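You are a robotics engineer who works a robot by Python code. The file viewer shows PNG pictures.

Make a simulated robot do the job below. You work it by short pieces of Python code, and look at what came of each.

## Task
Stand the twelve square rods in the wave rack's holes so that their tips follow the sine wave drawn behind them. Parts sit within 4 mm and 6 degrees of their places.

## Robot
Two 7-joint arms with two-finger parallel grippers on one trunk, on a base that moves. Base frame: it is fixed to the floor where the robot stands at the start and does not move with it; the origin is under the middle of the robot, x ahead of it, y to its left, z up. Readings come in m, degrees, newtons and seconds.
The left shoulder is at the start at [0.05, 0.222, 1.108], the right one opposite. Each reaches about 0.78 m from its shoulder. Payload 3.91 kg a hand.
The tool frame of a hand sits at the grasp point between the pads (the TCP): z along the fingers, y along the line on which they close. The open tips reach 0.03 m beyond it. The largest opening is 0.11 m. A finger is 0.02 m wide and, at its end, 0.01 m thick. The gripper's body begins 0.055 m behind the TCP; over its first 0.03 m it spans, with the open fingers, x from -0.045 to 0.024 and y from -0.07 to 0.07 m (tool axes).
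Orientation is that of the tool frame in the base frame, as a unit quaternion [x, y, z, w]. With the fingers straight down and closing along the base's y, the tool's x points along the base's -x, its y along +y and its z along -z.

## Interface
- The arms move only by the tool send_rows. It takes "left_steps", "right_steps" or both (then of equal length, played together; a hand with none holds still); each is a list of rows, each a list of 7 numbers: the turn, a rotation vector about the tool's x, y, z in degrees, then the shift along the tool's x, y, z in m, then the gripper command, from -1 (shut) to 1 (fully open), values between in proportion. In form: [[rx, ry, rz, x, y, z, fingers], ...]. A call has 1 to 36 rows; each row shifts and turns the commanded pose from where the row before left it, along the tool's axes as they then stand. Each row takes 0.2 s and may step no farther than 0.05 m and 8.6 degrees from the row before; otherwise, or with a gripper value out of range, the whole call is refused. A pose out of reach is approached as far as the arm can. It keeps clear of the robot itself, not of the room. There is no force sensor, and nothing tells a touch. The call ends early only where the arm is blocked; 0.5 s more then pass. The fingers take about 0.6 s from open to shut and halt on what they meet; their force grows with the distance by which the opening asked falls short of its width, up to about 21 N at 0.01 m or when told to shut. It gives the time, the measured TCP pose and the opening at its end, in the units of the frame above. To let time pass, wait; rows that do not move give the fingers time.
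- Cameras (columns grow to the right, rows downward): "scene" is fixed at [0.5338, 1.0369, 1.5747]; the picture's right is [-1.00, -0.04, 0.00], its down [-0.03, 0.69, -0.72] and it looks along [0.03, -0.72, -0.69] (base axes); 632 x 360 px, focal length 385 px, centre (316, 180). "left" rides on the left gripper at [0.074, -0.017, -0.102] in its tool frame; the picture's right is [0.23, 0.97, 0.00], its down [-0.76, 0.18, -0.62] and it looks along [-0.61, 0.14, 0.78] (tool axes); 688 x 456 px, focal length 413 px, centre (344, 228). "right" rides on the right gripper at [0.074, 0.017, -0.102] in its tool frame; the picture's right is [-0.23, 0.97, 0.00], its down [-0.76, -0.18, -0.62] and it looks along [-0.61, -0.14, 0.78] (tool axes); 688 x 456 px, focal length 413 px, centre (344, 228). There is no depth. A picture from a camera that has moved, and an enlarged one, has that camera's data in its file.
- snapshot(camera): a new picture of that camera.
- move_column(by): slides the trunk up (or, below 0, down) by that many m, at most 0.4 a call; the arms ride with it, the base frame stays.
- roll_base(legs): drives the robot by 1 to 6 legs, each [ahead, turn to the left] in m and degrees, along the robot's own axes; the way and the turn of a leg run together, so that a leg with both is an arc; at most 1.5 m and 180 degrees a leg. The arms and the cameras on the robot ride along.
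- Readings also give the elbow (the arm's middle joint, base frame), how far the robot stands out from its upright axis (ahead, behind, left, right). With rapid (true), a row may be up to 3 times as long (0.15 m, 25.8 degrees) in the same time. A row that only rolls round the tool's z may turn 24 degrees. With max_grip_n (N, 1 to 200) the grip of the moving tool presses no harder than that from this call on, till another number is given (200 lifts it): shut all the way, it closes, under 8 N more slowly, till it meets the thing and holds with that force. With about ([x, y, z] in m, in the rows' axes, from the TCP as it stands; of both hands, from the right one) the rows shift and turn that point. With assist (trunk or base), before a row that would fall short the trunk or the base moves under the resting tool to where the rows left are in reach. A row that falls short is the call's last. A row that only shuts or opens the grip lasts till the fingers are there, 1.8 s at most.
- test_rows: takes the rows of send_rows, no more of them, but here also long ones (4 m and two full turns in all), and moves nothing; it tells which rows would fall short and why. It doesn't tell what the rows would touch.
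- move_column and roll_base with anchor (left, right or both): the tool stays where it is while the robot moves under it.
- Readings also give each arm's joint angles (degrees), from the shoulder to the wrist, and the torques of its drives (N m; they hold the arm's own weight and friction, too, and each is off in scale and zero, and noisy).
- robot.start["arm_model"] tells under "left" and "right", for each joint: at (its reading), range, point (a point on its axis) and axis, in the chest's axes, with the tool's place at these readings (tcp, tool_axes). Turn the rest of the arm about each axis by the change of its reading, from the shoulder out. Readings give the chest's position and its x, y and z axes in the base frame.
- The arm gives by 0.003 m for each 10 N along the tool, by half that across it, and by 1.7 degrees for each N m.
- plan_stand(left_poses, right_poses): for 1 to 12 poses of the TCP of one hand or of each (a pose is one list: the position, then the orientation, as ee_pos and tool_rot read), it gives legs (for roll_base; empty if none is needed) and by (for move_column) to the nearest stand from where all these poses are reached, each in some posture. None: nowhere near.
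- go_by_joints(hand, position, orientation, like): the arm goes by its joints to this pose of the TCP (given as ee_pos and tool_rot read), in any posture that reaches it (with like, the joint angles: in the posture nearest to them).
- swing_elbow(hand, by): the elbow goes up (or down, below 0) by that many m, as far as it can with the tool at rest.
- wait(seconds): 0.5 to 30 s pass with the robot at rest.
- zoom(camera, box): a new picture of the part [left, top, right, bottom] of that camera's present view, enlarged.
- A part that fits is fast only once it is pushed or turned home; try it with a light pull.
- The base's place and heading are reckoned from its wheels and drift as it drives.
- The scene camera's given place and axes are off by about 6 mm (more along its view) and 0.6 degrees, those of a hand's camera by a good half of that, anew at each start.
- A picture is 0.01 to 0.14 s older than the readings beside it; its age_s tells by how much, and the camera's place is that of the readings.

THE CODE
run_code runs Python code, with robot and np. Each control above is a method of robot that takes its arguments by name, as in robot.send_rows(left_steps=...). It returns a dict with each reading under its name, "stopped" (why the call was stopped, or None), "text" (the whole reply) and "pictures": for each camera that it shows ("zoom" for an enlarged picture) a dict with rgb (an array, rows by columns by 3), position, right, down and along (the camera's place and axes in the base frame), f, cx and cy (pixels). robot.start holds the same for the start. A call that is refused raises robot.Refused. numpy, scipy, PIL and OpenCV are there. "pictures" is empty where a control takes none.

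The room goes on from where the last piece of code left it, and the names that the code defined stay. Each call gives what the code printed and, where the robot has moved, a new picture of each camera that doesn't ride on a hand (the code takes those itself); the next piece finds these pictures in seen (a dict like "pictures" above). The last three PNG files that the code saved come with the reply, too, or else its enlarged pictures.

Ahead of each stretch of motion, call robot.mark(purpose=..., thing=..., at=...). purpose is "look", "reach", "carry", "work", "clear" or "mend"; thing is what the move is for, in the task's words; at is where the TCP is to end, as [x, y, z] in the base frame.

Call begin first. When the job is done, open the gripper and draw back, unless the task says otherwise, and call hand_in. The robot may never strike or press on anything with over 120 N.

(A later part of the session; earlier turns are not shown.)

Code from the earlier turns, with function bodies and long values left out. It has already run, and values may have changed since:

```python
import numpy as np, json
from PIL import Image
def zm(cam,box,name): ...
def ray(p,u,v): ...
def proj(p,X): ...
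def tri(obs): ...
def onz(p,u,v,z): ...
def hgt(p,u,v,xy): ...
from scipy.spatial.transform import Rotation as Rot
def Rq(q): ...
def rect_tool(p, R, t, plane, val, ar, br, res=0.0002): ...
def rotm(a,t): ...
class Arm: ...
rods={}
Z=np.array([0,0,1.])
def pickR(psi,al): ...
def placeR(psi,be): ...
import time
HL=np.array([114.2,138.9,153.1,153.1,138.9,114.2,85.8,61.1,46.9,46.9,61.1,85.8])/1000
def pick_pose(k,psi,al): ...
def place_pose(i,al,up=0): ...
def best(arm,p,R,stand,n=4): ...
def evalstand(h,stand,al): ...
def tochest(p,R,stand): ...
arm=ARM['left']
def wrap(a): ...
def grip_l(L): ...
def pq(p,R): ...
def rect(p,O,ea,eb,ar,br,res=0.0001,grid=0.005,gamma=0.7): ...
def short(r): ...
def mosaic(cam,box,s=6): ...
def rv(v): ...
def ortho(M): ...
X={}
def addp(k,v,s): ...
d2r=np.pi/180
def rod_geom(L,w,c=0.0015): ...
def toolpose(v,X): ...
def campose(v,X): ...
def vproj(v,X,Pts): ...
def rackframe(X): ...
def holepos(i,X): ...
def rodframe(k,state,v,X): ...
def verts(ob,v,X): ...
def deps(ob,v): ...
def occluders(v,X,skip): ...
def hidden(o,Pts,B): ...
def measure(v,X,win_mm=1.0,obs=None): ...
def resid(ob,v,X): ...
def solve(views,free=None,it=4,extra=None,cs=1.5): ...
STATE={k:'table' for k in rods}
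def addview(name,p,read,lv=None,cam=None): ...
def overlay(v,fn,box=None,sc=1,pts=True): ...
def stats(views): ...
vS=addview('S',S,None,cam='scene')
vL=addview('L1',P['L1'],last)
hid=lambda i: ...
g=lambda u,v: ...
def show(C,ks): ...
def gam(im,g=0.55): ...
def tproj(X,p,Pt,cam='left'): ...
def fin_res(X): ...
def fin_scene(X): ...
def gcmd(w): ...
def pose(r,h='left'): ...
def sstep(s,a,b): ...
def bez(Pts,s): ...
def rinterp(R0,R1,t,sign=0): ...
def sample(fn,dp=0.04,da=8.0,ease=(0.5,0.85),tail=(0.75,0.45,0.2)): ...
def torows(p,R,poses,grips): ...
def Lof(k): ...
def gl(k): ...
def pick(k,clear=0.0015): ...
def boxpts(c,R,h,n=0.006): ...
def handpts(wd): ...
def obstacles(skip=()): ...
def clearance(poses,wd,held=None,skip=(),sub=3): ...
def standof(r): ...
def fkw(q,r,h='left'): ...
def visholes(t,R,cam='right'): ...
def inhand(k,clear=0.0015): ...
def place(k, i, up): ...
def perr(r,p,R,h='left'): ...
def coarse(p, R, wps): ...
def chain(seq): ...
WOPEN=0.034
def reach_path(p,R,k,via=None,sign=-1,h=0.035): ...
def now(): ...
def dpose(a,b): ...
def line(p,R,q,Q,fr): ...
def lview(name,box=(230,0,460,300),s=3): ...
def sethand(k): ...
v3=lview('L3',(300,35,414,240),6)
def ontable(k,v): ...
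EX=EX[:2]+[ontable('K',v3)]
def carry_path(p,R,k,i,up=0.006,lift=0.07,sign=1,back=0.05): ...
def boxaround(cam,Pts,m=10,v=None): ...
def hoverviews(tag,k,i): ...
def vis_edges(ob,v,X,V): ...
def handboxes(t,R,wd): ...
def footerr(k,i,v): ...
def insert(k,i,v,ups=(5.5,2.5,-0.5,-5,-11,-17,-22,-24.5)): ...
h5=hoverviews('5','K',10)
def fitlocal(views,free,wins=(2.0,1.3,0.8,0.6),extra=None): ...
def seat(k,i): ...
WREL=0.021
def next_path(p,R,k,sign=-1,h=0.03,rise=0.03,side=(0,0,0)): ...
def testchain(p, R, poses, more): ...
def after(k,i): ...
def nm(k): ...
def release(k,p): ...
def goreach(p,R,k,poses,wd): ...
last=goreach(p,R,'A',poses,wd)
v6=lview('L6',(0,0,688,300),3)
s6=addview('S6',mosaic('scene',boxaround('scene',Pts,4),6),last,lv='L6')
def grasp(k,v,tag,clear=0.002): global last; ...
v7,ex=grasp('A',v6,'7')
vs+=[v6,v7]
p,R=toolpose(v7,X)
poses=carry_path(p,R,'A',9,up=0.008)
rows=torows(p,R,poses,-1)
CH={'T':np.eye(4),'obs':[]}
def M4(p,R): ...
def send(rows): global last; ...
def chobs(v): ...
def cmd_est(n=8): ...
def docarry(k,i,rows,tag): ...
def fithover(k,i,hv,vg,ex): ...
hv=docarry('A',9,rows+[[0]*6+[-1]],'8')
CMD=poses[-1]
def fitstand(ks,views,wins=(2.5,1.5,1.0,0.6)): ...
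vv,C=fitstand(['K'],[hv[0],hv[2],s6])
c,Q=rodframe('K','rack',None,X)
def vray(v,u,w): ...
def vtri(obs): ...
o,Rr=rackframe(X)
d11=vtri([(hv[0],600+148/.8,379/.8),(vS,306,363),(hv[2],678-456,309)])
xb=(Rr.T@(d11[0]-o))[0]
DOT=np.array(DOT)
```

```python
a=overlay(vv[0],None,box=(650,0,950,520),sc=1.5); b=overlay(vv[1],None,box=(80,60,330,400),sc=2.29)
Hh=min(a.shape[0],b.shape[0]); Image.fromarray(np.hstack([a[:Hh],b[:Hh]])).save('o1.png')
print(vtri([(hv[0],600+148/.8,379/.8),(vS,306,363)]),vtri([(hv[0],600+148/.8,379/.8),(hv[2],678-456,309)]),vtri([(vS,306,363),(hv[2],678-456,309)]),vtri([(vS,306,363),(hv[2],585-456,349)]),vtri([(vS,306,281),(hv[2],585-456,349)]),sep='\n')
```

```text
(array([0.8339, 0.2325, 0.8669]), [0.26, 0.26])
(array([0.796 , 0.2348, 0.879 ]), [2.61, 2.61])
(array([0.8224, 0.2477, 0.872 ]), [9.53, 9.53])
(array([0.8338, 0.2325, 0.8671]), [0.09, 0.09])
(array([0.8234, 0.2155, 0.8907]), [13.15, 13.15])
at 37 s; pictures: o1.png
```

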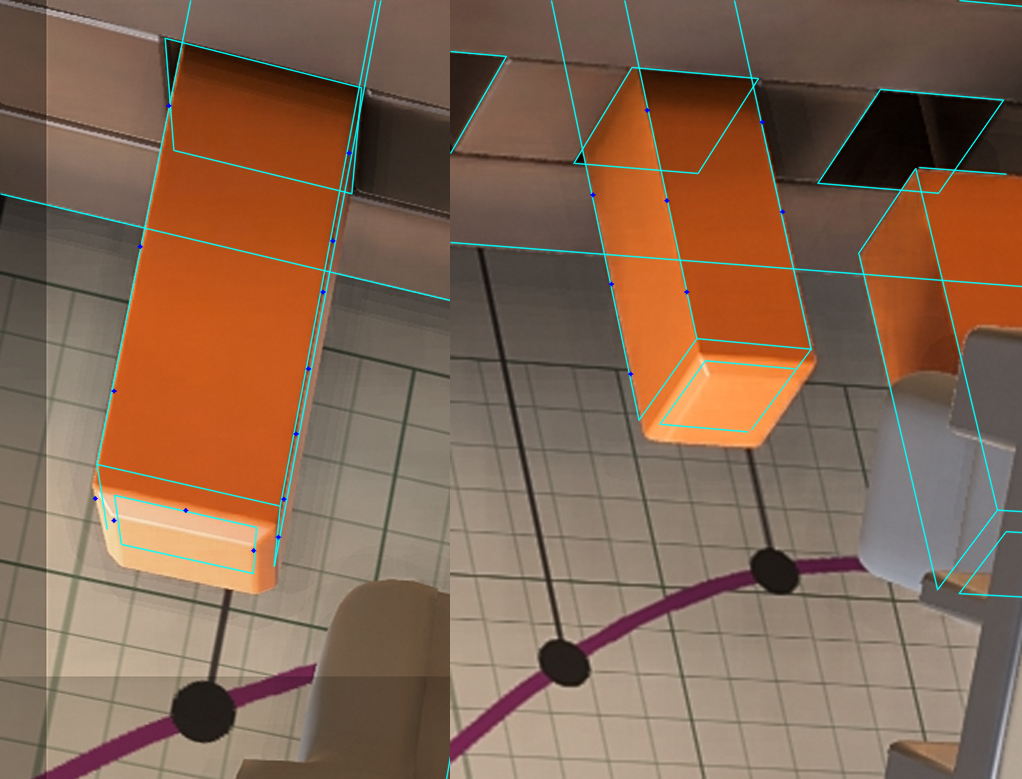

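```python
def seat(k,i):
    STATE[k]='rack'; rods[k]['hole']=i; addp('p'+k,[0,0,0.0014,0,0,0],[.0005,.0005,.003,1*d2r,1.5*d2r,1.5*d2r])
seat('K',10)
def blend(v,a=0.3):
    p,R=toolpose(v,X); (q,Q),_=cmd_est(); return p+(q-p)*a,rinterp(R,Q,a)
def insert(k,i,v,tag,ups=(5.5,2.5,-0.5,-5,-11,-17,-21.5,-23.2)):
    p,R=blend(v); poses=[place(k,i,u/1000) for u in ups]
    rows=torows(p,R,poses,-1); t=robot.test_rows(left_steps=rows)['text']
    assert t.startswith('every'),t
    tq=np.array(last['left_joint torques']); send(rows); print(last['stopped'],last['left_width'],last['left_joint angles'],'dtorque',(np.array(last['left_joint torques'])-tq).round(2))
    vi=lview('L'+tag,(0,0,688,300),3); vi['skip']=list(rods)
    C=fitlocal([vi],['nL'+tag]); stats([vi]); show(C,['nL'+tag]); chobs(vi)
    fe=footerr(k,i,vi); print('foot',fe); overlay(vi,'o3.png',box=(600,0,1600,720),sc=0.8)
    return vi,fe
vi,fe=insert('A',9,hv[0],'9'); vs+=list(hv); print(cmd_est()[1].round(2))
```

```text
None 0.0131 [72.3, 19.0, -104.4, 90.0, -153.0, 80.2, -73.0] dtorque [-0.2  -0.06 -0.12  0.33  0.   -0.1  -0.02]
L9 29 med|r| mm 0.062 p90 0.46
nL9 [-0.63 -0.18  0.3   0.08  0.06 -0.01] +- [0.17 0.12 0.07 0.04 0.08 0.08]
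foot (array([ -0.89,  -0.29, -22.62]), array([0.24, 0.09, 0.14]))
[[ 1.3   0.4  -0.62 -0.14  0.14 -0.27]
 [-0.22  0.11  0.05 -0.09 -0.04  0.03]
 [-0.71 -0.55  0.55  0.15  0.07  0.14]]
at 39 s; pictures: scene, o3.png
```

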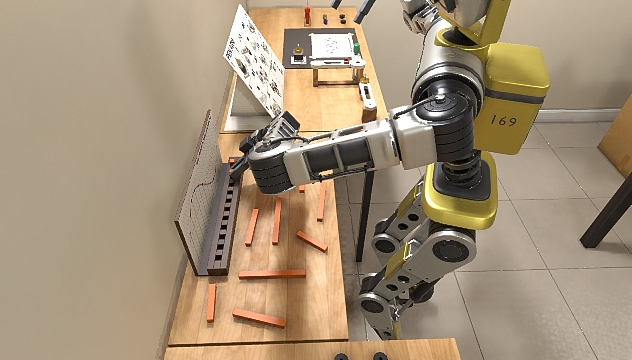

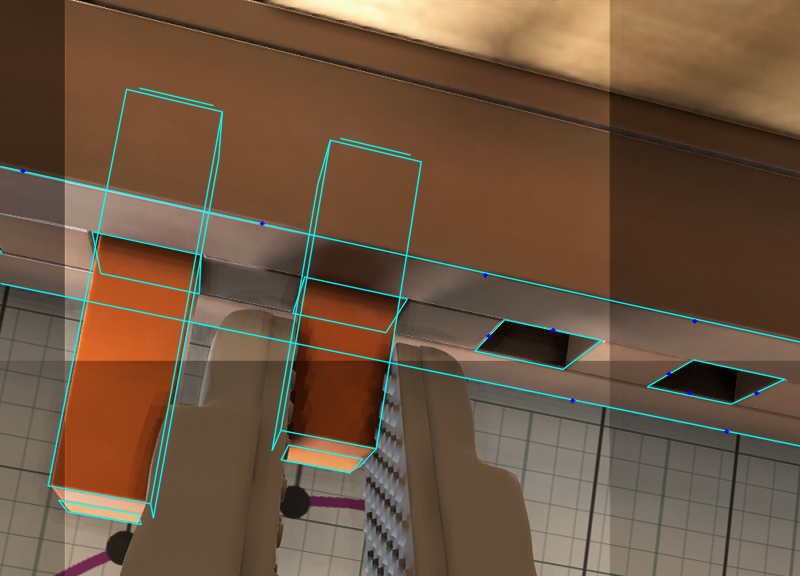

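```python
def emu(q,poses,r=None,gain=0.0,pw=5,W=np.ones(7),sub=4):
    sd=standof(r or last); q=np.radians(q).copy(); lim=arm.lim; mid=lim.mean(1); rng=(lim[:,1]-lim[:,0])/2; out=[]
    pc,Rc=arm.fk(q)
    for p,R in poses:
        pt,Rt=tochest(p,R,sd)
        for t in np.arange(1,sub+1)/sub:
            a=pc+(pt-pc)*t; B=rinterp(Rc,Rt,t)
            for it in range(3):
                x,Y,Ps,As=arm.fk(q,True); e=np.r_[a-x,0.25*Rot.from_matrix(B@Y.T).as_rotvec()]
                J=np.vstack([np.cross(As,x-Ps).T,0.25*As.T]); Ji=(W[:,None]*J.T)@np.linalg.inv(J@(W[:,None]*J.T)+1e-4*np.eye(6))
                u=(q-mid)/rng; q=q+Ji@e+(np.eye(7)-Ji@J)@(-gain*np.sign(u)*abs(u)**pw/sub/3); q=np.clip(q,lim[:,0],lim[:,1])
        pc,Rc=pt,Rt; out.append(np.degrees(q))
    return np.array(out)
pA,RA=toolpose(v7,X); path2=carry_path(pA,RA,'A',9,up=0.008)
p5,R5=toolpose(h5[0],X); STATE['A']='table'; path1,_=next_path(p5,R5,'A'); STATE['A']='hand'
STATE['K']='table'; p1,R1=toolpose(vL,X); path0=reach_path(p1,R1,'K',via=[p1*0.5+pick('K')[0]*0.5+Z*0.08]); STATE['K']='rack'
pathK=carry_path(*toolpose(v3,X),'K',10,up=0.009)
DATA=[([5.9,121.9,31.9,116.6,-43.1,104,-139.5],path0,[56.6,112.4,-113.1,109.6,-23.1,43.4,-129.6]),
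([59,105.3,-120.8,105.1,-18.2,39.4,-135.9],pathK,[73.2,15.5,-99,88.8,-151.5,84.3,-76.2]),
([72.8,13.5,-104.6,84.7,-151.7,80.1,-72.6],path1,[39.1,19.9,-64.2,96.4,-115.4,56.8,-30.5]),
([36.7,18.5,-65.5,91.5,-115.5,52.5,-34.9],path2,[75.2,20.6,-102.5,94.4,-150.7,83.5,-73.9])]
for gain,pw in ((0,1),(0.1,1),(0.3,1),(0.3,5),(1,5),(1,9),(3,15)):
    print(gain,pw,[ (emu(q0,pa,gain=gain,pw=pw)[-1]-q1)[[0,2,4]].round().tolist() for q0,pa,q1 in DATA])
seat('A',9)
p,R=blend(vi,0.6)
def seqtest(p,R,seq):
    wps=[]
    for k,i in seq:
        pg,Rg=pick(k); inhand(k,0.002); wps+=[(pg+Z*.07,Rg,-1,3)]+after(k,i)
    return robot.test_rows(left_steps=torows(p,R,coarse(p,R,[(p-R[:,2]*.05,R,0,1)]+wps),0))['text']
for seq in ([('D',8),('H',11),('J',6)],[('D',8),('C',7)],[('D',8),('J',11),('H',6)],[('G',5),('E',4),('F',3)],[('G',0),('E',1),('F',2)],[('L',0)],[('I',2)],[('B',4)]):
    try: print(seq,seqtest(p,R,seq))
    except Exception as e: print(seq,e)
```

```text
0 1 [[-100.0, 164.0, -63.0], [-7.0, 9.0, -7.0], [0.0, 0.0, -0.0], [-1.0, 1.0, -1.0]]
0.1 1 [[-104.0, 163.0, -60.0], [-1.0, 2.0, -1.0], [11.0, -14.0, 6.0], [7.0, -9.0, 6.0]]
0.3 1 [[-11.0, 8.0, 7.0], [6.0, -9.0, 6.0], [16.0, -21.0, 9.0], [10.0, -13.0, 8.0]]
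0.3 5 [[1.0, -0.0, -2.0], [7.0, -9.0, 6.0], [14.0, -17.0, 8.0], [10.0, -13.0, 8.0]]
1 5 [[1.0, 0.0, -2.0], [14.0, -19.0, 13.0], [17.0, -21.0, 9.0], [12.0, -16.0, 10.0]]
1 9 [[-1.0, 1.0, -0.0], [13.0, -17.0, 11.0], [16.0, -21.0, 9.0], [12.0, -16.0, 10.0]]
3 15 [[-4.0, 3.0, 2.0], [14.0, -19.0, 13.0], [17.0, -21.0, 9.0], [13.0, -17.0, 10.0]]
[('D', 8), ('H', 11), ('J', 6)] every row is in reach
[('D', 8), ('C', 7)] every row is in reach
[('D', 8), ('J', 11), ('H', 6)] every row is in reach
[('G', 5), ('E', 4), ('F', 3)] every row is in reach
[('G', 0), ('E', 1), ('F', 2)] left hand would fall short: row 11, 12 (row 11: joint 5 at its end (1 is at the shoulder); short by 0.012 m and 1.0 degrees; another posture of the arm reaches the last pose; with assist the robot looks for a place from which the rows are in reach)
[('L', 0)] left hand would fall short: row 4, 11, 12 (row 4: joint 5 at its end (1 is at the shoulder); short by 0.122 m and 49.0 degrees; another posture of the arm reaches the last pose; with assist the robot looks for a place from which the rows are in reach)
[('I', 2)] left hand would fall short: row 4, 5, 6, 7, 8 (row 4: joint 3, 5 at its end (1 is at the shoulder); short by 0.091 m and 52.0 degrees; another posture of the arm reaches the last pose; with assist the robot looks for a place from which the rows are in reach)
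[('B', 4)] every row is in reach
at 39 s; pictures: scene
```

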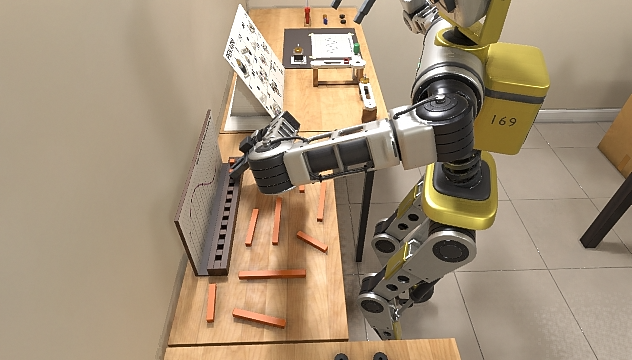

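```python
def armclear(poses,q0=None,gain=0.0,pw=5):
    Qs=emu(q0 if q0 is not None else last['left_joint angles'],poses,gain=gain,pw=pw); B=obstacles(); B['shafts']=(np.array([.56,.89,.845]),np.eye(3),np.array([.08,.07,.05])); out={}
    for n,q in enumerate(Qs):
        _,_,Ps=fkw(q,last)
        for nm_,a,b,r_ in (('elbow',Ps[3],Ps[3],.09),('fore',Ps[3],Ps[5],.06),('upper',Ps[1],Ps[3],.07)):
            W=a+np.linspace(0,1,8)[:,None]*(b-a)
            for k,(c,Q,h) in B.items():
                d=np.abs((W-c)@Q)-h; d=(np.linalg.norm(np.maximum(d,0),axis=1)).min()-r_
                if d<out.get(nm_+'-'+k,(9,))[0]: out[nm_+'-'+k]=(round(d,3),n)
    marg=np.minimum(Qs-np.degrees(arm.lim[:,0]),np.degrees(arm.lim[:,1])-Qs)
    return dict(sorted([(k,(float(d),n)) for k,(d,n) in out.items() if d<0.06],key=lambda e:e[1][0])[:4]),'margin',marg.min(0).round().tolist(),'end',Qs[-1].round().tolist()
def release(k,p):
    robot.mark(purpose='clear',thing=nm(k),at=[float(a) for a in p]); return send([[0]*6+[gcmd(WREL)]])
def goreach(p,R,k,poses,wd,tag):
    rows=torows(p,R,poses,[gcmd(w) for w in wd]); t=robot.test_rows(left_steps=rows)['text']; assert t.startswith('every'),t
    robot.mark(purpose='reach',thing=nm(k),at=pick(k)[0].tolist())
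    send(rows); assert not last['stopped']; print('pre',last['left_joint angles'],last['left_elbow'],dpose(now(),poses[-1]))
    v=lview('L'+tag,(0,0,688,300),3); v['skip']=[j for j in rods if STATE[j]!='table']+['rack']
    C=fitlocal([v],['nL'+tag]); stats([v]); show(C,['nL'+tag]); chobs(v); overlay(v,'o1.png',sc=0.55); return v
def grasp(k,v,tag,clear=0.002):
    p,R=blend(v,0.7); pg,Rg=pick(k,clear)
    poses=line(p,R,pg,Rg,[.3,.62,.85,.96,1.0]); rows=torows(p,R,poses,gcmd(WOPEN))
    t=robot.test_rows(left_steps=rows)['text']; assert t.startswith('every'),t
    send(rows); a,B=now(); e=(a+np.array(last['left_ee_pos']))/2-pg
    print('down',last['stopped'],dpose((a,B),(pg,Rg)),e.round(4),'elbow',last['left_elbow']); assert not last['stopped']
    rows=[[0]*6+[-1]]
    if e[2]>0.002 or e[2]<-0.0018:
        rows=[[0,0,0]+[float(c) for c in B.T@(-Z*e[2])]+[gcmd(WOPEN)]]+rows; print('height trimmed')
    send(rows); print('shut',last['left_width'],last['left_joint angles'])
    inhand(k,clear); addp('h'+k,np.zeros(6),[.003,.0002,.0015,.3*d2r,.5*d2r,.3*d2r]); STATE[k]='hand'
    vg=lview('L'+tag,(290,0,461,262),4); vg['skip']=[j for j in rods if j!=k]+['rack']
    ex=ontable(k,vg); solve([],free=['h'+k],extra=[ex])
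    C=fitlocal([vg],['h'+k,'nL'+tag],extra=[ex]); stats([vg]); show(C,['h'+k,'nL'+tag]); chobs(vg); overlay(vg,'o2.png',sc=0.6)
    return vg,ex
def plancarry(k,i,vg,**kw):
    p,R=blend(vg,0.7); poses=carry_path(p,R,k,i,up=0.008,**kw); rows=torows(p,R,poses,-1)+[[0]*6+[-1]]
    t=robot.test_rows(left_steps=rows)['text']
    print(len(rows),t,clearance(poses,0.014,k),armclear(poses),'in hole',clearance([place(k,i,u) for u in (0.008,-0.0235)],0.021),sep='\n  '); return poses,rows
poses,wd=next_path(p,R,'D'); cl=clearance(poses,wd); ac=armclear(poses); print(cl,ac)
assert all(d>0.02 for d,_ in ac[0].values())
release('A',p); vp=goreach(p,R,'D',poses,wd,'10'); vg,ex=grasp('D',vp,'11'); poses,rows=plancarry('D',8,vg)
print(cmd_est()[1].round(2))
```

```text
{'hand-K': (2.0, 0), 'hand-A': (3.5, 0), 'hand-rack': (15.3, 0), 'hand-D': (24.5, 19)} ({}, 'margin', [96.0, 43.0, 43.0, 20.0, 11.0, 27.0, 99.0], 'end', [32.0, 55.0, -66.0, 121.0, -121.0, 40.0, -13.0])
pre [29.7, 54.2, -63.3, 121.4, -120.9, 41.1, -13.6] [0.4971, 0.7106, 1.0346] (array([-0.33,  1.75, -1.14]), array([ 0.13, -0.07,  0.05]))
L10 38 med|r| mm 0.100 p90 0.25
nL10 [ 1.61 -0.44  1.23 -0.06 -0.02 -0.05] +- [0.1  0.11 0.13 0.09 0.07 0.04]
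down None (array([-0.46,  0.39,  0.78]), array([ 0.12, -0.16, -0.11])) [-0.0004 -0.0007  0.0003] elbow [0.4895, 0.6999, 1.0194]
shut 0.0131 [27.4, 51.1, -65.0, 116.1, -122.8, 37.9, -16.3]
L11 8 med|r| mm 0.116 p90 0.16
hD [-0.37  0.28  0.51  0.18  0.05 -0.05] +- [0.16 0.09 0.34 0.28 0.16 0.21]
nL11 [ 0.    0.   -0.08 -0.01 -0.    0.  ] +- [0.5  0.5  0.35 0.1  0.1  0.1 ]
21
  every row is in reach
  {'rod-rack': (7.6, 19), 'hand-A': (14.6, 19), 'rod-A': (15.7, 17), 'rod-table': (19.3, 0), 'hand-table': (22.0, 0)}
  ({}, 'margin', [95.0, 50.0, 47.0, 20.0, 10.0, 26.0, 96.0], 'end', [72.0, 27.0, -100.0, 99.0, -154.0, 84.0, -75.0])
  in hole
  {'hand-A': (2.2, 1), 'hand-rack': (4.8, 1)}
[[ 1.15 -0.03 -0.7  -0.22  0.17 -0.23]
 [-0.42 -0.11 -0.28 -0.17 -0.02  0.06]
 [-0.93 -0.82  0.22  0.06  0.09  0.18]
 [ 0.71  0.54  0.1   0.05 -0.04  0.1 ]
 [-0.28  0.31  0.62  0.08 -0.15 -0.08]]
at 46 s; pictures: scene, o1.png, o2.png
```

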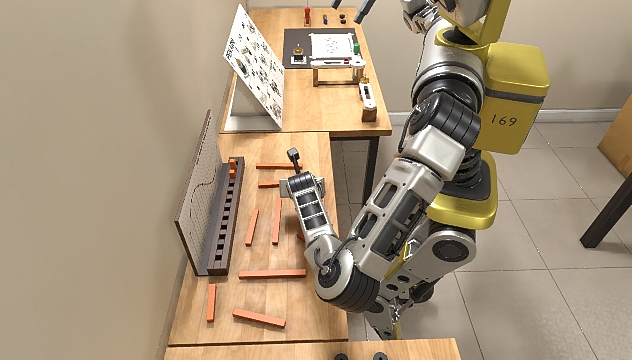

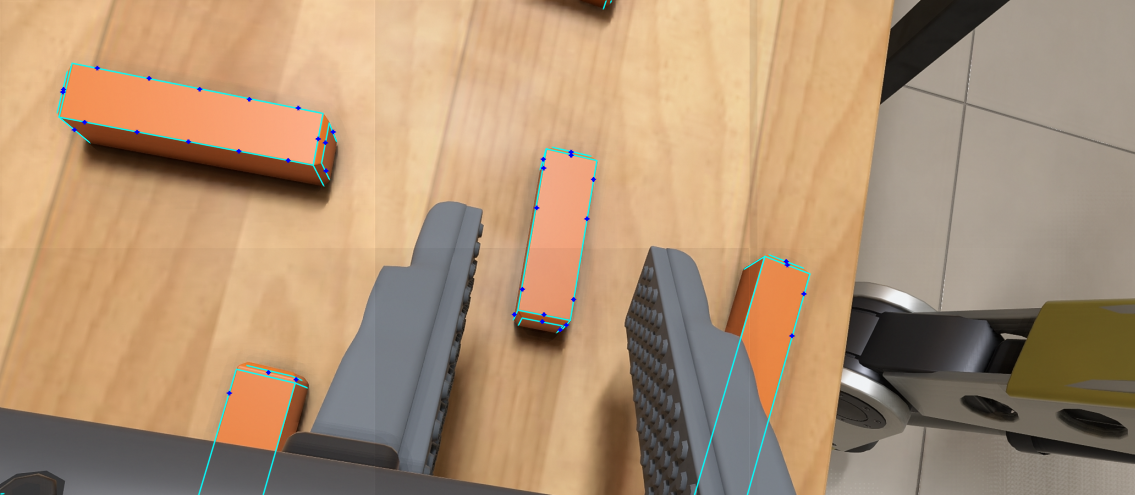

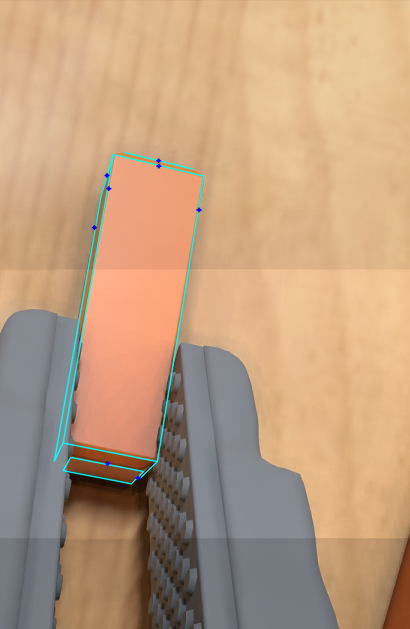

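```python
def fitok(k,i,hv):
    fe,tl_=footerr(k,i,hv[0]); n=sum(len(v['m'].get(k,[])) for v in hv[1:]); nr=len(hv[0]['m'].get('rack',[]))
    rr=np.concatenate([resid(ob,v,X)*m[:,4]/m[:,5] for v in hv for ob,m in v['m'].items()])
    rk=np.concatenate([resid(k,v,X)*v['m'][k][:,4]/v['m'][k][:,5] for v in hv if k in v['m']])
    ok=n>=5 and np.median(abs(rr))<0.25 and np.median(abs(rk))<0.25 and abs(fe[:2]).max()<3 and abs(tl_).max()<1.5 and abs(X['n'+hv[0]['name']][:3]).max()<0.0022
    print('fit ok',ok,n,nr,np.median(abs(rr)).round(2),np.median(abs(rk)).round(2)); return ok
hv=docarry('D',8,rows,'12'); fithover('D',8,hv,vg,ex); chobs(hv[0]); vs+=[vp,vg]+list(hv); EX.append(ex)
if fitok('D',8,hv): vi,fe=insert('D',8,hv[0],'13')
```

```text
{'stopped': None, 'time': 50.0, 'left_ee_pos': [0.7608, 0.2879, 0.8932], 'left_tool_rot': [-0.032, 0.923, 0.012, 0.384], 'left_width': 0.013, 'left_joint angles': [72.1, 26.5, -100.1, 99.3, -154.7, 83.8, -75.2], 'left_joint torques': [17.26, 0.83, 8.31, 1.73, -0.66, 0.07, 0.07], 'left_elbow': [0.6165, 0.5565, 1.1062], 'chest position': [0.2294, 0.313, 1.1957], 'robot x, y, heading': [0.2291, 0.3121, -15.4]}
L12 36 med|r| mm 0.097 p90 0.32
S12 24 med|r| mm 0.144 p90 0.40
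R2 17 med|r| mm 0.087 p90 0.23
hD [-0.27  0.21  0.52  0.16  0.04 -0.17] +- [0.1  0.06 0.19 0.25 0.15 0.17]
nL12 [ 0.14 -0.44 -0.48  0.02  0.05  0.  ] +- [0.19 0.12 0.13 0.05 0.08 0.08]
foot (fwd,left,up) mm; tilt (array([-0.06, -0.2 ,  7.43]), array([-0.23, -0.26,  0.31]))
fit ok True 11 26 0.11 0.08
None 0.013 [69.4, 25.2, -101.9, 95.5, -157.0, 80.7, -74.3] dtorque [-0.17 -1.1  -0.4   0.03  0.04  0.05 -0.02]
L13 31 med|r| mm 0.101 p90 0.38
nL13 [-0.94  0.7  -0.3  -0.03  0.06  0.05] +- [0.18 0.14 0.08 0.03 0.08 0.08]
foot (array([ -0.39,  -0.05, -22.64]), array([ 0.08,  0.16, -0.11]))
at 52 s; pictures: scene, o1.png, o2.png, o3.png
```

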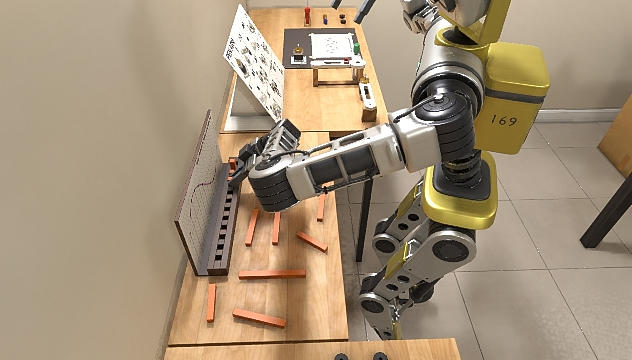

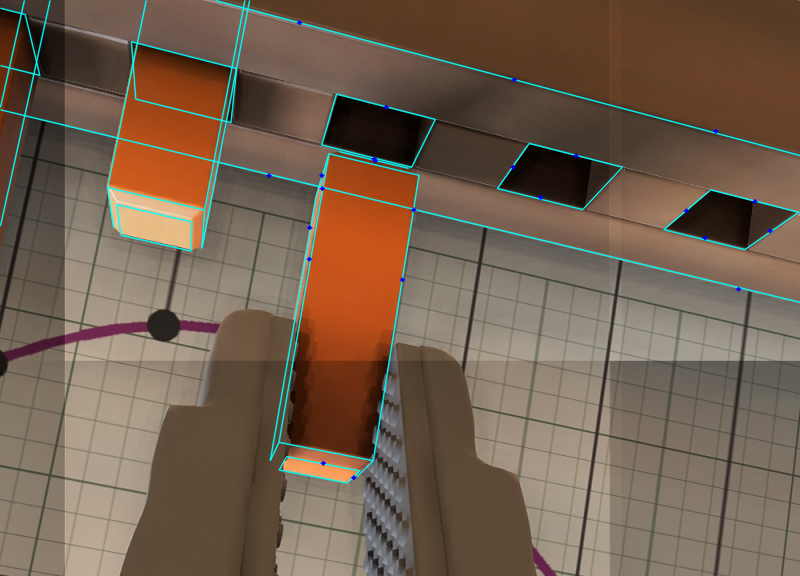

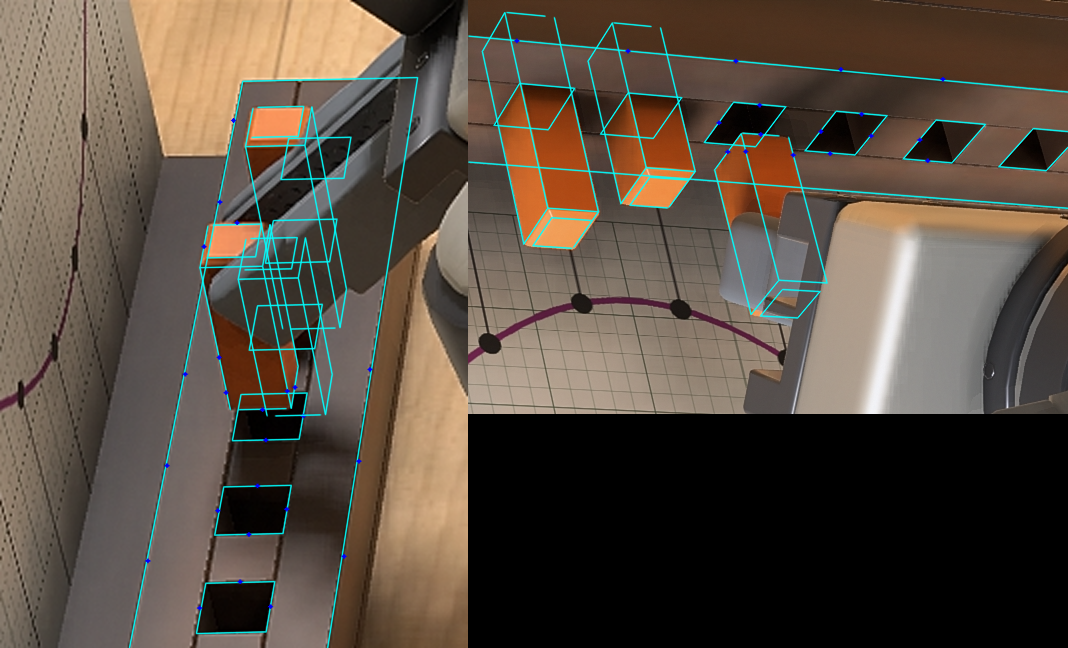

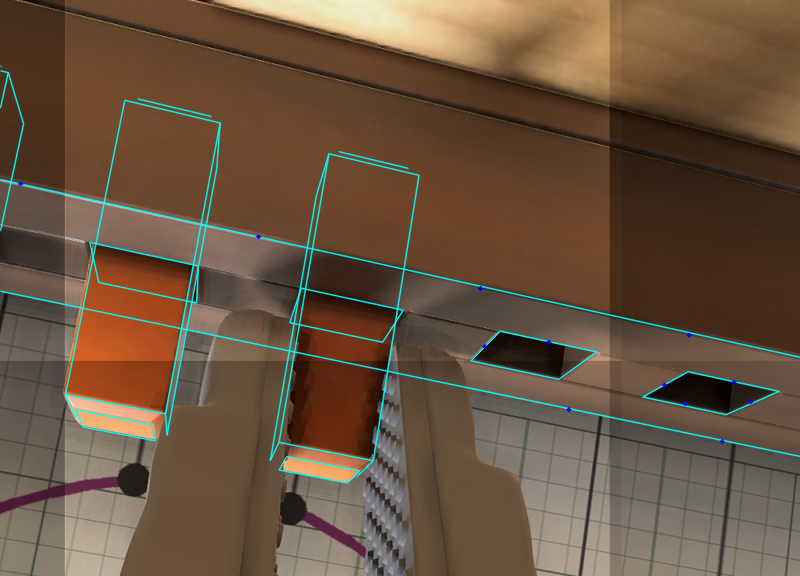

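```python
def plannext(kprev,i,vi,k,**kw):
    seat(kprev,i); p,R=blend(vi,0.7); poses,wd=next_path(p,R,k,**kw); cl=clearance(poses,wd); ac=armclear(poses)
    pg,Rg=pick(k,0.002); cg=clearance([poses[-1],(pg,Rg)],WOPEN,skip=[k]); ag=armclear(poses+[(pg,Rg)])
    t=robot.test_rows(left_steps=torows(p,R,poses+[(pg,Rg)],0))['text'] if len(poses)<36 else 'too long'
    print(len(poses),t,cl,ac,'at grasp',cg,ag,sep='\n  ')
    ok=t.startswith('every') and all(d>0.02 for d,_ in ag[0].values()) and all(d>10 or (n<=1 and d>1) for d,n in cl.values()) and all(d>6 for a,(d,n) in cg.items() if a!='hand-table')
    print('ok',ok); return p,R,poses,wd,ok
p,R,poses,wd,ok=plannext('D',8,vi,'C')
if ok:
    release('D',p); vp=goreach(p,R,'C',poses,wd,'14'); vg,ex=grasp('C',vp,'15'); poses,rows=plancarry('C',7,vg)
```

```text
28
  every row is in reach
  {'hand-A': (3.0, 0), 'hand-D': (3.9, 0), 'hand-rack': (13.9, 0), 'hand-C': (24.5, 27)}
  ({}, 'margin', [99.0, 41.0, 45.0, 33.0, 0.0, 9.0, 58.0], 'end', [59.0, 18.0, -98.0, 107.0, -164.0, 102.0, 114.0])
  at grasp
  {'hand-table': (2.5, 1)}
  ({}, 'margin', [99.0, 40.0, 44.0, 33.0, 0.0, 9.0, 55.0], 'end', [59.0, 17.0, -103.0, 102.0, -164.0, 97.0, 117.0])
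ok True
pre [75.7, 13.2, -115.0, 106.9, -149.3, 95.6, 129.1] [0.6209, 0.4886, 1.1127] (array([ 0.98, -0.21, -1.08]), array([-0.26,  0.18,  0.14]))
L14 45 med|r| mm 0.082 p90 0.41
nL14 [-0.21  0.08  1.46 -0.07 -0.06  0.03] +- [0.09 0.09 0.12 0.06 0.09 0.03]
down None (array([ 0.49, -0.97, -0.05]), array([-0.25,  0.22,  0.14])) [-0.0003 -0.0013  0.0005] elbow [0.6187, 0.4813, 1.1012]
shut 0.0129 [73.1, 11.5, -117.9, 101.5, -151.4, 92.0, 130.0]
L15 7 med|r| mm 0.066 p90 0.33
hC [-0.18  0.15  1.    0.17  0.24  0.09] +- [0.31 0.11 0.48 0.28 0.17 0.24]
nL15 [-0.   0.  -0.3  0.  -0.   0. ] +- [0.5  0.5  0.45 0.1  0.1  0.1 ]
29
  every row is in reach
  {'rod-rack': (7.8, 27), 'rod-D': (14.9, 25), 'hand-D': (18.6, 27), 'rod-table': (19.5, 0), 'hand-table': (22.0, 0)}
  ({}, 'margin', [55.0, 29.0, 0.0, 27.0, 14.0, 20.0, 43.0], 'end', [108.0, 10.0, -147.0, 105.0, -135.0, 59.0, -41.0])
  in hole
  {'hand-D': (2.3, 1), 'hand-rack': (9.0, 1)}
at 60 s; pictures: scene, o1.png, o2.png
```

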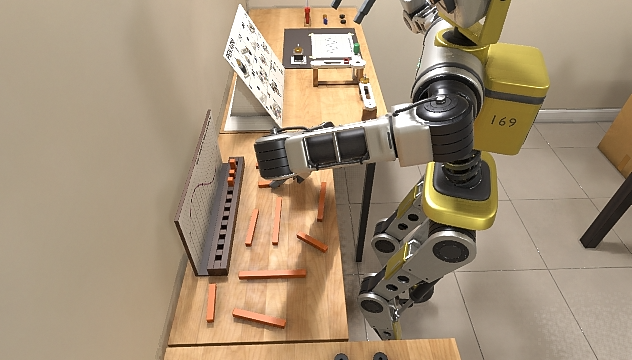

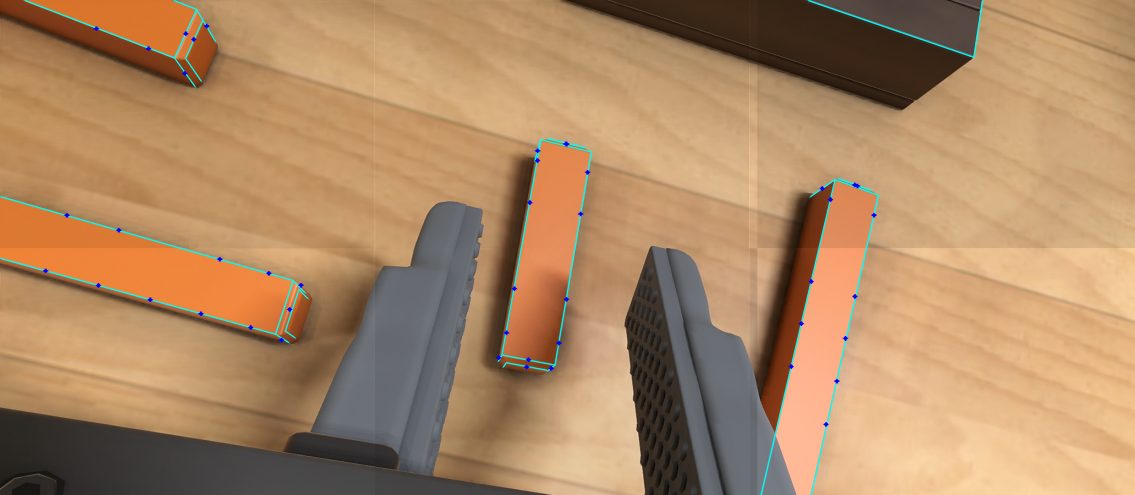

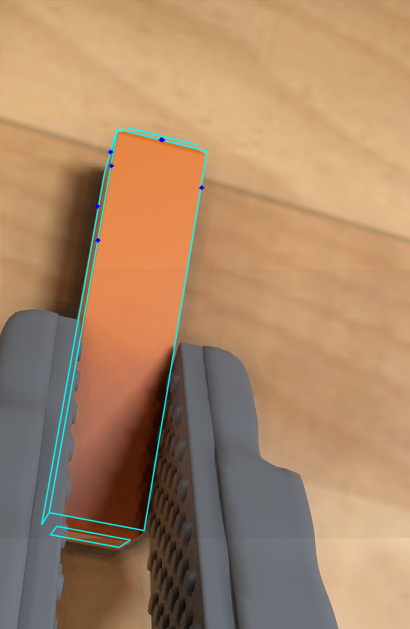

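```python
def carry_insert(k,i,rows,vg,ex,t1,t2):
    global hv,vi,fe
    hv=docarry(k,i,rows,t1); assert not last['stopped']; fithover(k,i,hv,vg,ex); chobs(hv[0]); vs.extend([vp,vg]+list(hv)); EX.append(ex)
    if fitok(k,i,hv): vi,fe=insert(k,i,hv[0],t2)
carry_insert('C',7,rows,vg,ex,'16','17'); print(cmd_est()[1].round(2))
```

```text
{'stopped': None, 'time': 66.4, 'left_ee_pos': [0.7593, 0.3167, 0.8982], 'left_tool_rot': [-0.031, 0.922, 0.009, 0.385], 'left_width': 0.0129, 'left_joint angles': [96.2, 22.2, -130.7, 104.8, -142.5, 70.4, -54.1], 'left_joint torques': [17.36, 0.02, 6.75, -0.47, -0.58, 0.32, 0.03], 'left_elbow': [0.6343, 0.5352, 1.2124], 'chest position': [0.2287, 0.3131, 1.1945], 'robot x, y, heading': [0.2291, 0.3121, -15.4]}
L16 35 med|r| mm 0.157 p90 0.31
S16 31 med|r| mm 0.234 p90 0.44
R2 23 med|r| mm 0.078 p90 0.21
hC [-0.85  0.    0.46  0.36 -0.04  0.11] +- [0.12 0.07 0.19 0.24 0.14 0.14]
nL16 [-0.28 -0.59 -0.05  0.   -0.01 -0.02] +- [0.2  0.11 0.14 0.05 0.08 0.08]
foot (fwd,left,up) mm; tilt (array([ 0.19, -1.2 ,  8.43]), array([-0.32, -0.42, -0.3 ]))
fit ok True 17 25 0.15 0.09
None 0.0129 [91.8, 20.4, -131.7, 100.6, -144.6, 69.4, -52.7] dtorque [-0.04 -0.34 -0.29 -0.19  0.03  0.01  0.03]
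L17 23 med|r| mm 0.218 p90 0.33
nL17 [ 0.35 -0.86 -0.39  0.09  0.05 -0.09] +- [0.34 0.26 0.16 0.05 0.09 0.09]
foot (array([ -0.57,   0.32, -23.48]), array([0.19, 0.13, 0.08]))
[[ 0.79  1.1  -0.23  0.06 -0.03 -0.01]
 [-0.22  0.89  0.29  0.09 -0.14 -0.18]
 [-0.4   0.13 -0.62 -0.06 -0.29  0.17]
 [-0.42  0.05  0.08  0.03 -0.05 -0.02]
 [ 0.52  0.16  0.12 -0.32  0.08  0.11]
 [-0.21 -0.79  0.67  0.41  0.25  0.18]
 [ 0.32 -0.81 -0.04 -0.2  -0.06 -0.05]
 [-0.22 -0.58 -0.25  0.04  0.1   0.04]]
at 68 s; pictures: scene, o1.png, o2.png, o3.png
```

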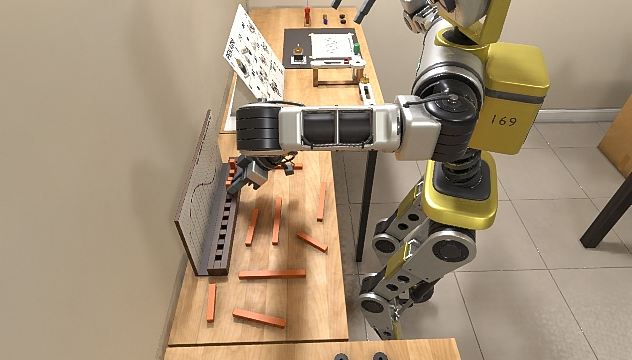

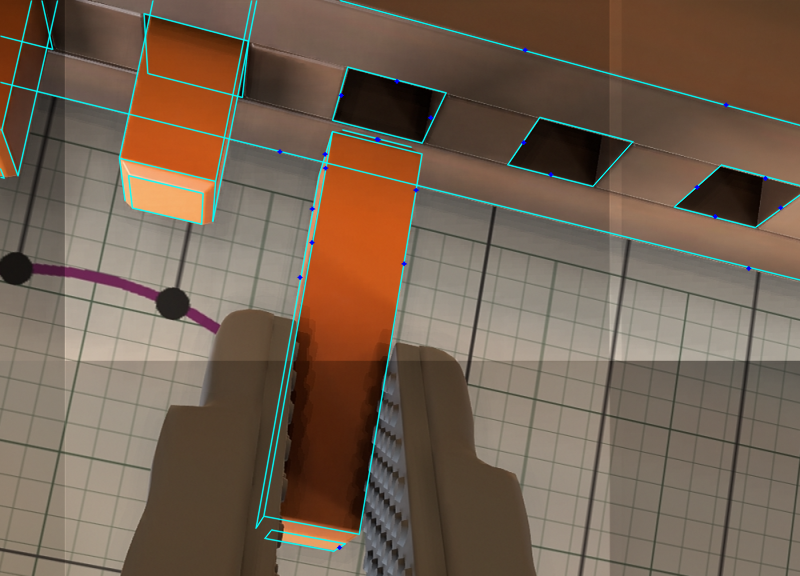

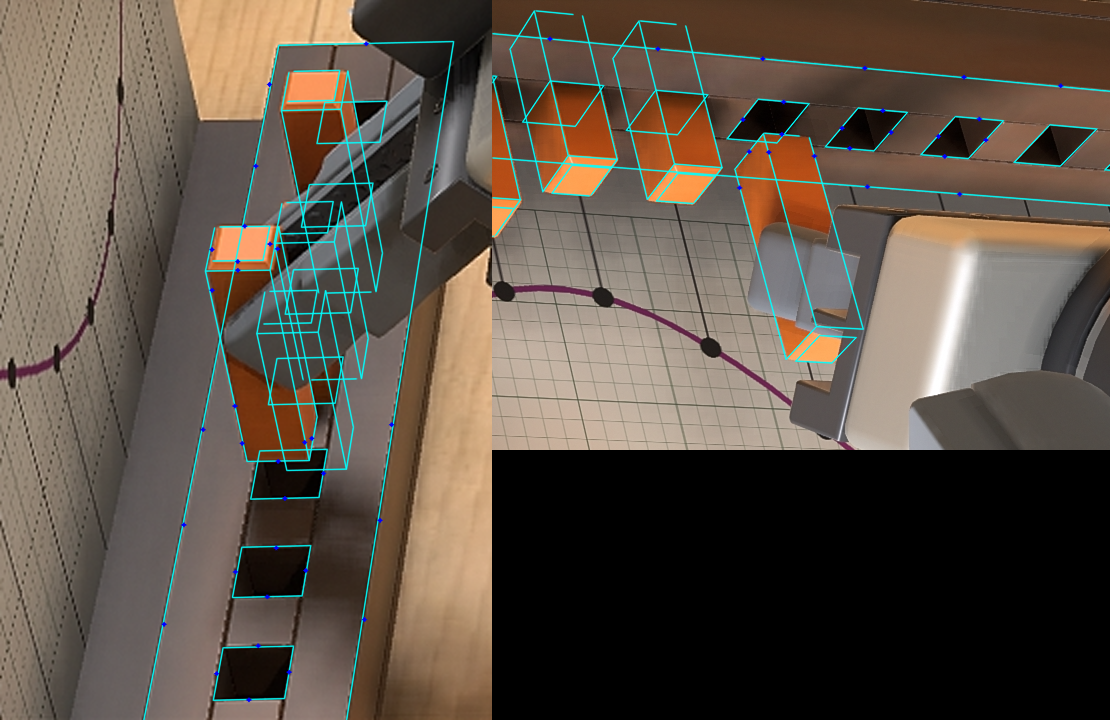

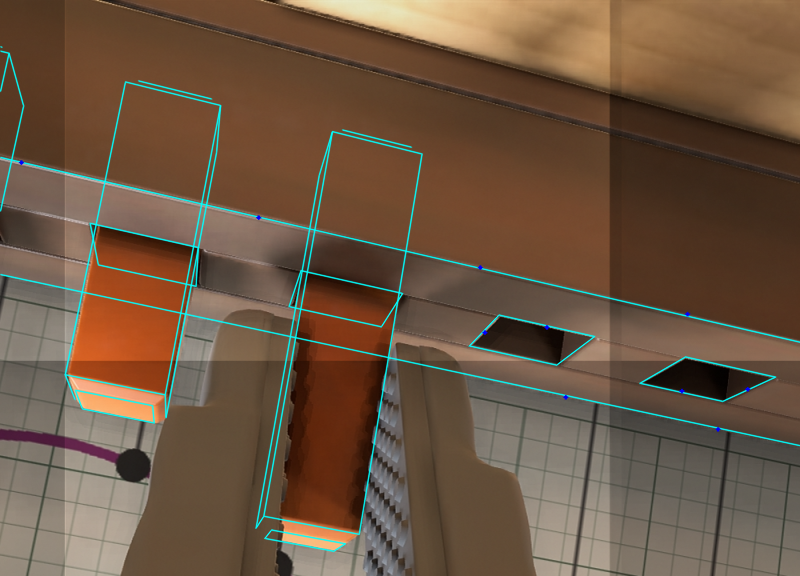

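```python
t=time.time(); C=solve(vs,it=2,extra=EX); print(time.time()-t); show(C,['scene','left','rack','zt','rh','w','rdim','LS','fin'])
fitlocal([vi],['n'+vi['name']],wins=(0.8,0.6))
p,R,poses,wd,ok=plannext('C',7,vi,'H')
if ok:
    release('C',p); vp=goreach(p,R,'H',poses,wd,'18'); vg,ex=grasp('H',vp,'19'); poses,rows=plancarry('H',11,vg)
```

```text
0.2699577808380127
scene [ 0.5   2.81 -6.02 -0.27  0.08 -0.59] +- [0.75 0.6  0.72 0.02 0.04 0.04]
left [-3.24  2.38  2.53  0.04  0.41 -0.01] +- [0.23 0.16 0.33 0.05 0.06 0.05]
rack [780.59 364.41   3.44] +- [0.25 0.2  0.04]
zt [800.06] +- [0.29]
rh [29.62] +- [0.08]
w [13.73] +- [0.02]
rdim [ 43.17 389.27  15.07  29.99] +- [0.06 0.35 0.03 0.02]
LS [ 46.85  61.04  85.5  114.02 138.67 153.45] +- [0.08 0.09 0.13 0.12 0.15 0.19]
fin [ 9.75 30.1  55.67  0.1 ] +- [0.08 0.45 0.17 0.24]
16
  every row is in reach
  {'hand-C': (3.2, 0), 'hand-D': (4.0, 0), 'hand-rack': (16.6, 0)}
  ({}, 'margin', [63.0, 44.0, 15.0, 27.0, 20.0, 36.0, 30.0], 'end', [95.0, 38.0, -131.0, 104.0, -70.0, 78.0, -142.0])
  at grasp
  {'hand-table': (2.5, 1)}
  ({}, 'margin', [63.0, 44.0, 15.0, 27.0, 20.0, 36.0, 29.0], 'end', [90.0, 36.0, -132.0, 101.0, -72.0, 74.0, -143.0])
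ok True
pre [90.7, 40.3, -125.1, 104.5, -73.2, 81.7, -140.4] [0.6132, 0.6259, 1.1836] (array([-0.77, -0.4 , -0.18]), array([-0.18, -0.06, -0.2 ]))
L18 43 med|r| mm 0.103 p90 0.47
nL18 [ 0.28  1.58 -0.66 -0.16  0.    0.01] +- [0.1  0.11 0.19 0.08 0.08 0.04]
down None (array([-0.19, -0.17, -0.55]), array([-0.15, -0.06, -0.12])) [ 0.     -0.0002 -0.0003] elbow [0.6145, 0.6176, 1.1652]
shut 0.0131 [85.9, 38.6, -125.8, 100.7, -75.6, 78.5, -141.1]
L19 9 med|r| mm 0.085 p90 0.09
hH [ 1.36 -0.16 -0.82  0.02  0.14 -0.16] +- [0.22 0.12 0.46 0.26 0.17 0.21]
nL19 [ 0.    0.   -0.08  0.    0.    0.  ] +- [0.5  0.5  0.44 0.1  0.1  0.1 ]
18
  every row is in reach
  {'hand-K': (8.0, 16), 'rod-K': (9.1, 13), 'rod-rack': (9.3, 16), 'rod-table': (18.4, 0), 'hand-table': (21.3, 0)}
  ({}, 'margin', [68.0, 22.0, 18.0, 31.0, 24.0, 33.0, 32.0], 'end', [91.0, -1.0, -129.0, 83.0, -140.0, 76.0, -53.0])
  in hole
  {'hand-K': (2.3, 1), 'hand-rack': (11.3, 1), 'hand-B': (21.9, 1)}
at 75 s; pictures: scene, o1.png, o2.png
```

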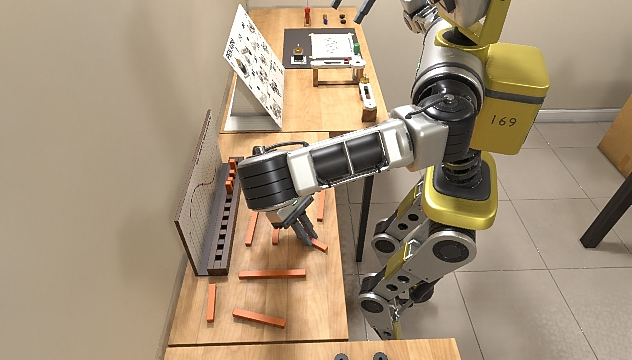

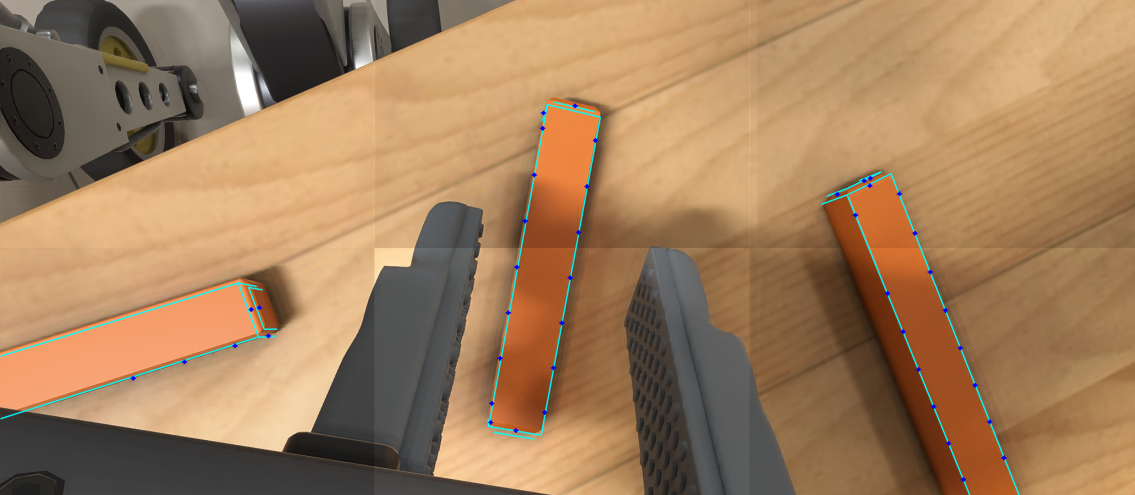

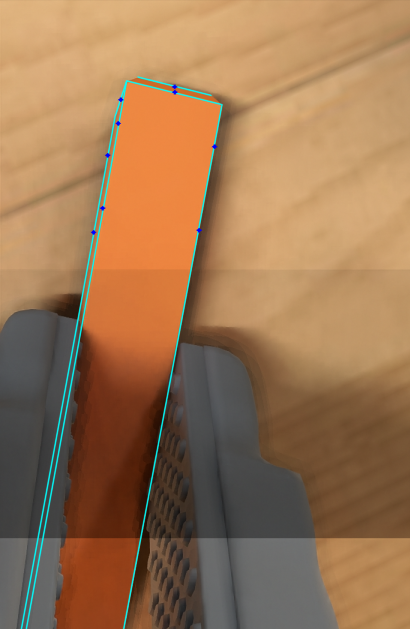

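```python
def carry_path(p,R,k,i,up=0.006,lift=0.07,sign=1,back=0.06,fin=0.04):
    ph,Rh=place(k,i,up); f=rackframe(X)[1][:,0]
    top=max(ph[2]+0.03,p[2]+lift)
    a=np.r_[ph[:2]-f[:2]*back,top]
    ctl=[p,p+Z*(top-p[2])*1.3,np.r_[(p*.4+a*.6)[:2]-f[:2]*0.02,top+0.02],a,a*0.6+0.4*np.r_[ph[:2],top],ph+Z*fin,ph]
    return sample(lambda s:(bez(ctl,s),rinterp(R,Rh,sstep(s,0.0,0.8)*0.5+0.5*np.clip((s-0.06)/0.7,0,1),sign)),tail=(0.75,0.5,0.25,0.08))
poses,rows=plancarry('H',11,vg); cl=clearance(poses,0.014,'H'); print(np.array([q for q,_ in poses]).round(3))
if cl.get('rod-K',(99,))[0]>12: carry_insert('H',11,rows,vg,ex,'20','21')
```

```text
18
  every row is in reach
  {'hand-K': (8.0, 16), 'rod-rack': (9.3, 16), 'rod-K': (13.5, 13), 'rod-table': (19.1, 0), 'hand-table': (21.9, 0)}
  ({}, 'margin', [68.0, 22.0, 17.0, 34.0, 25.0, 33.0, 32.0], 'end', [91.0, -1.0, -130.0, 83.0, -139.0, 75.0, -52.0])
  in hole
  {'hand-K': (2.3, 1), 'hand-rack': (11.3, 1), 'hand-B': (21.9, 1)}
[[0.572 0.45  0.852]
 [0.577 0.437 0.883]
 [0.589 0.41  0.908]
 [0.604 0.381 0.922]
 [0.619 0.352 0.929]
 [0.634 0.324 0.933]
 [0.649 0.299 0.935]
 [0.664 0.276 0.935]
 [0.679 0.256 0.934]
 [0.693 0.239 0.933]
 [0.707 0.225 0.932]
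 [0.721 0.213 0.93 ]
 [0.735 0.205 0.928]
 [0.75  0.199 0.924]
 [0.763 0.198 0.91 ]
 [0.765 0.198 0.901]
 [0.766 0.198 0.898]]
{'stopped': None, 'time': 78.3, 'left_ee_pos': [0.7657, 0.199, 0.8949], 'left_tool_rot': [-0.026, 0.887, 0.015, 0.461], 'left_width': 0.0131, 'left_joint angles': [91.2, -1.4, -130.0, 83.0, -139.1, 75.4, -51.9], 'left_joint torques': [18.81, -0.16, 6.19, -1.33, -0.67, 0.48, 0.0], 'left_elbow': [0.6167, 0.4158, 1.1832], 'chest position': [0.2285, 0.3132, 1.1925], 'robot x, y, heading': [0.2291, 0.3121, -15.4]}
L20 16 med|r| mm 0.070 p90 0.24
S20 24 med|r| mm 0.081 p90 0.39
R2 2 med|r| mm 0.071 p90 0.09
hH [ 1.34 -0.15 -0.78  0.09  0.04 -0.09] +- [0.15 0.06 0.3  0.22 0.11 0.09]
nL20 [ 0.05  0.63 -0.48  0.14  0.03 -0.06] +- [0.31 0.15 0.18 0.08 0.09 0.09]
foot (fwd,left,up) mm; tilt (array([0.89, 0.28, 6.09]), array([ 0.12,  0.02, -0.12]))
fit ok True 17 6 0.08 0.05
None 0.0131 [87.1, -3.1, -131.8, 78.8, -141.2, 74.0, -50.6] dtorque [-0.57 -0.79 -0.22 -0.08 -0.02 -0.15  0.05]
L21 6 med|r| mm 0.133 p90 0.37
nL21 [ 0.08  0.39  0.21  0.17  0.01 -0.04] +- [0.48 0.16 0.16 0.07 0.1  0.1 ]
foot (array([ -0.44,  -0.64, -23.32]), array([ 0.2 , -0.03, -0.23]))
at 80 s; pictures: scene, o1.png, o2.png, o3.png
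```

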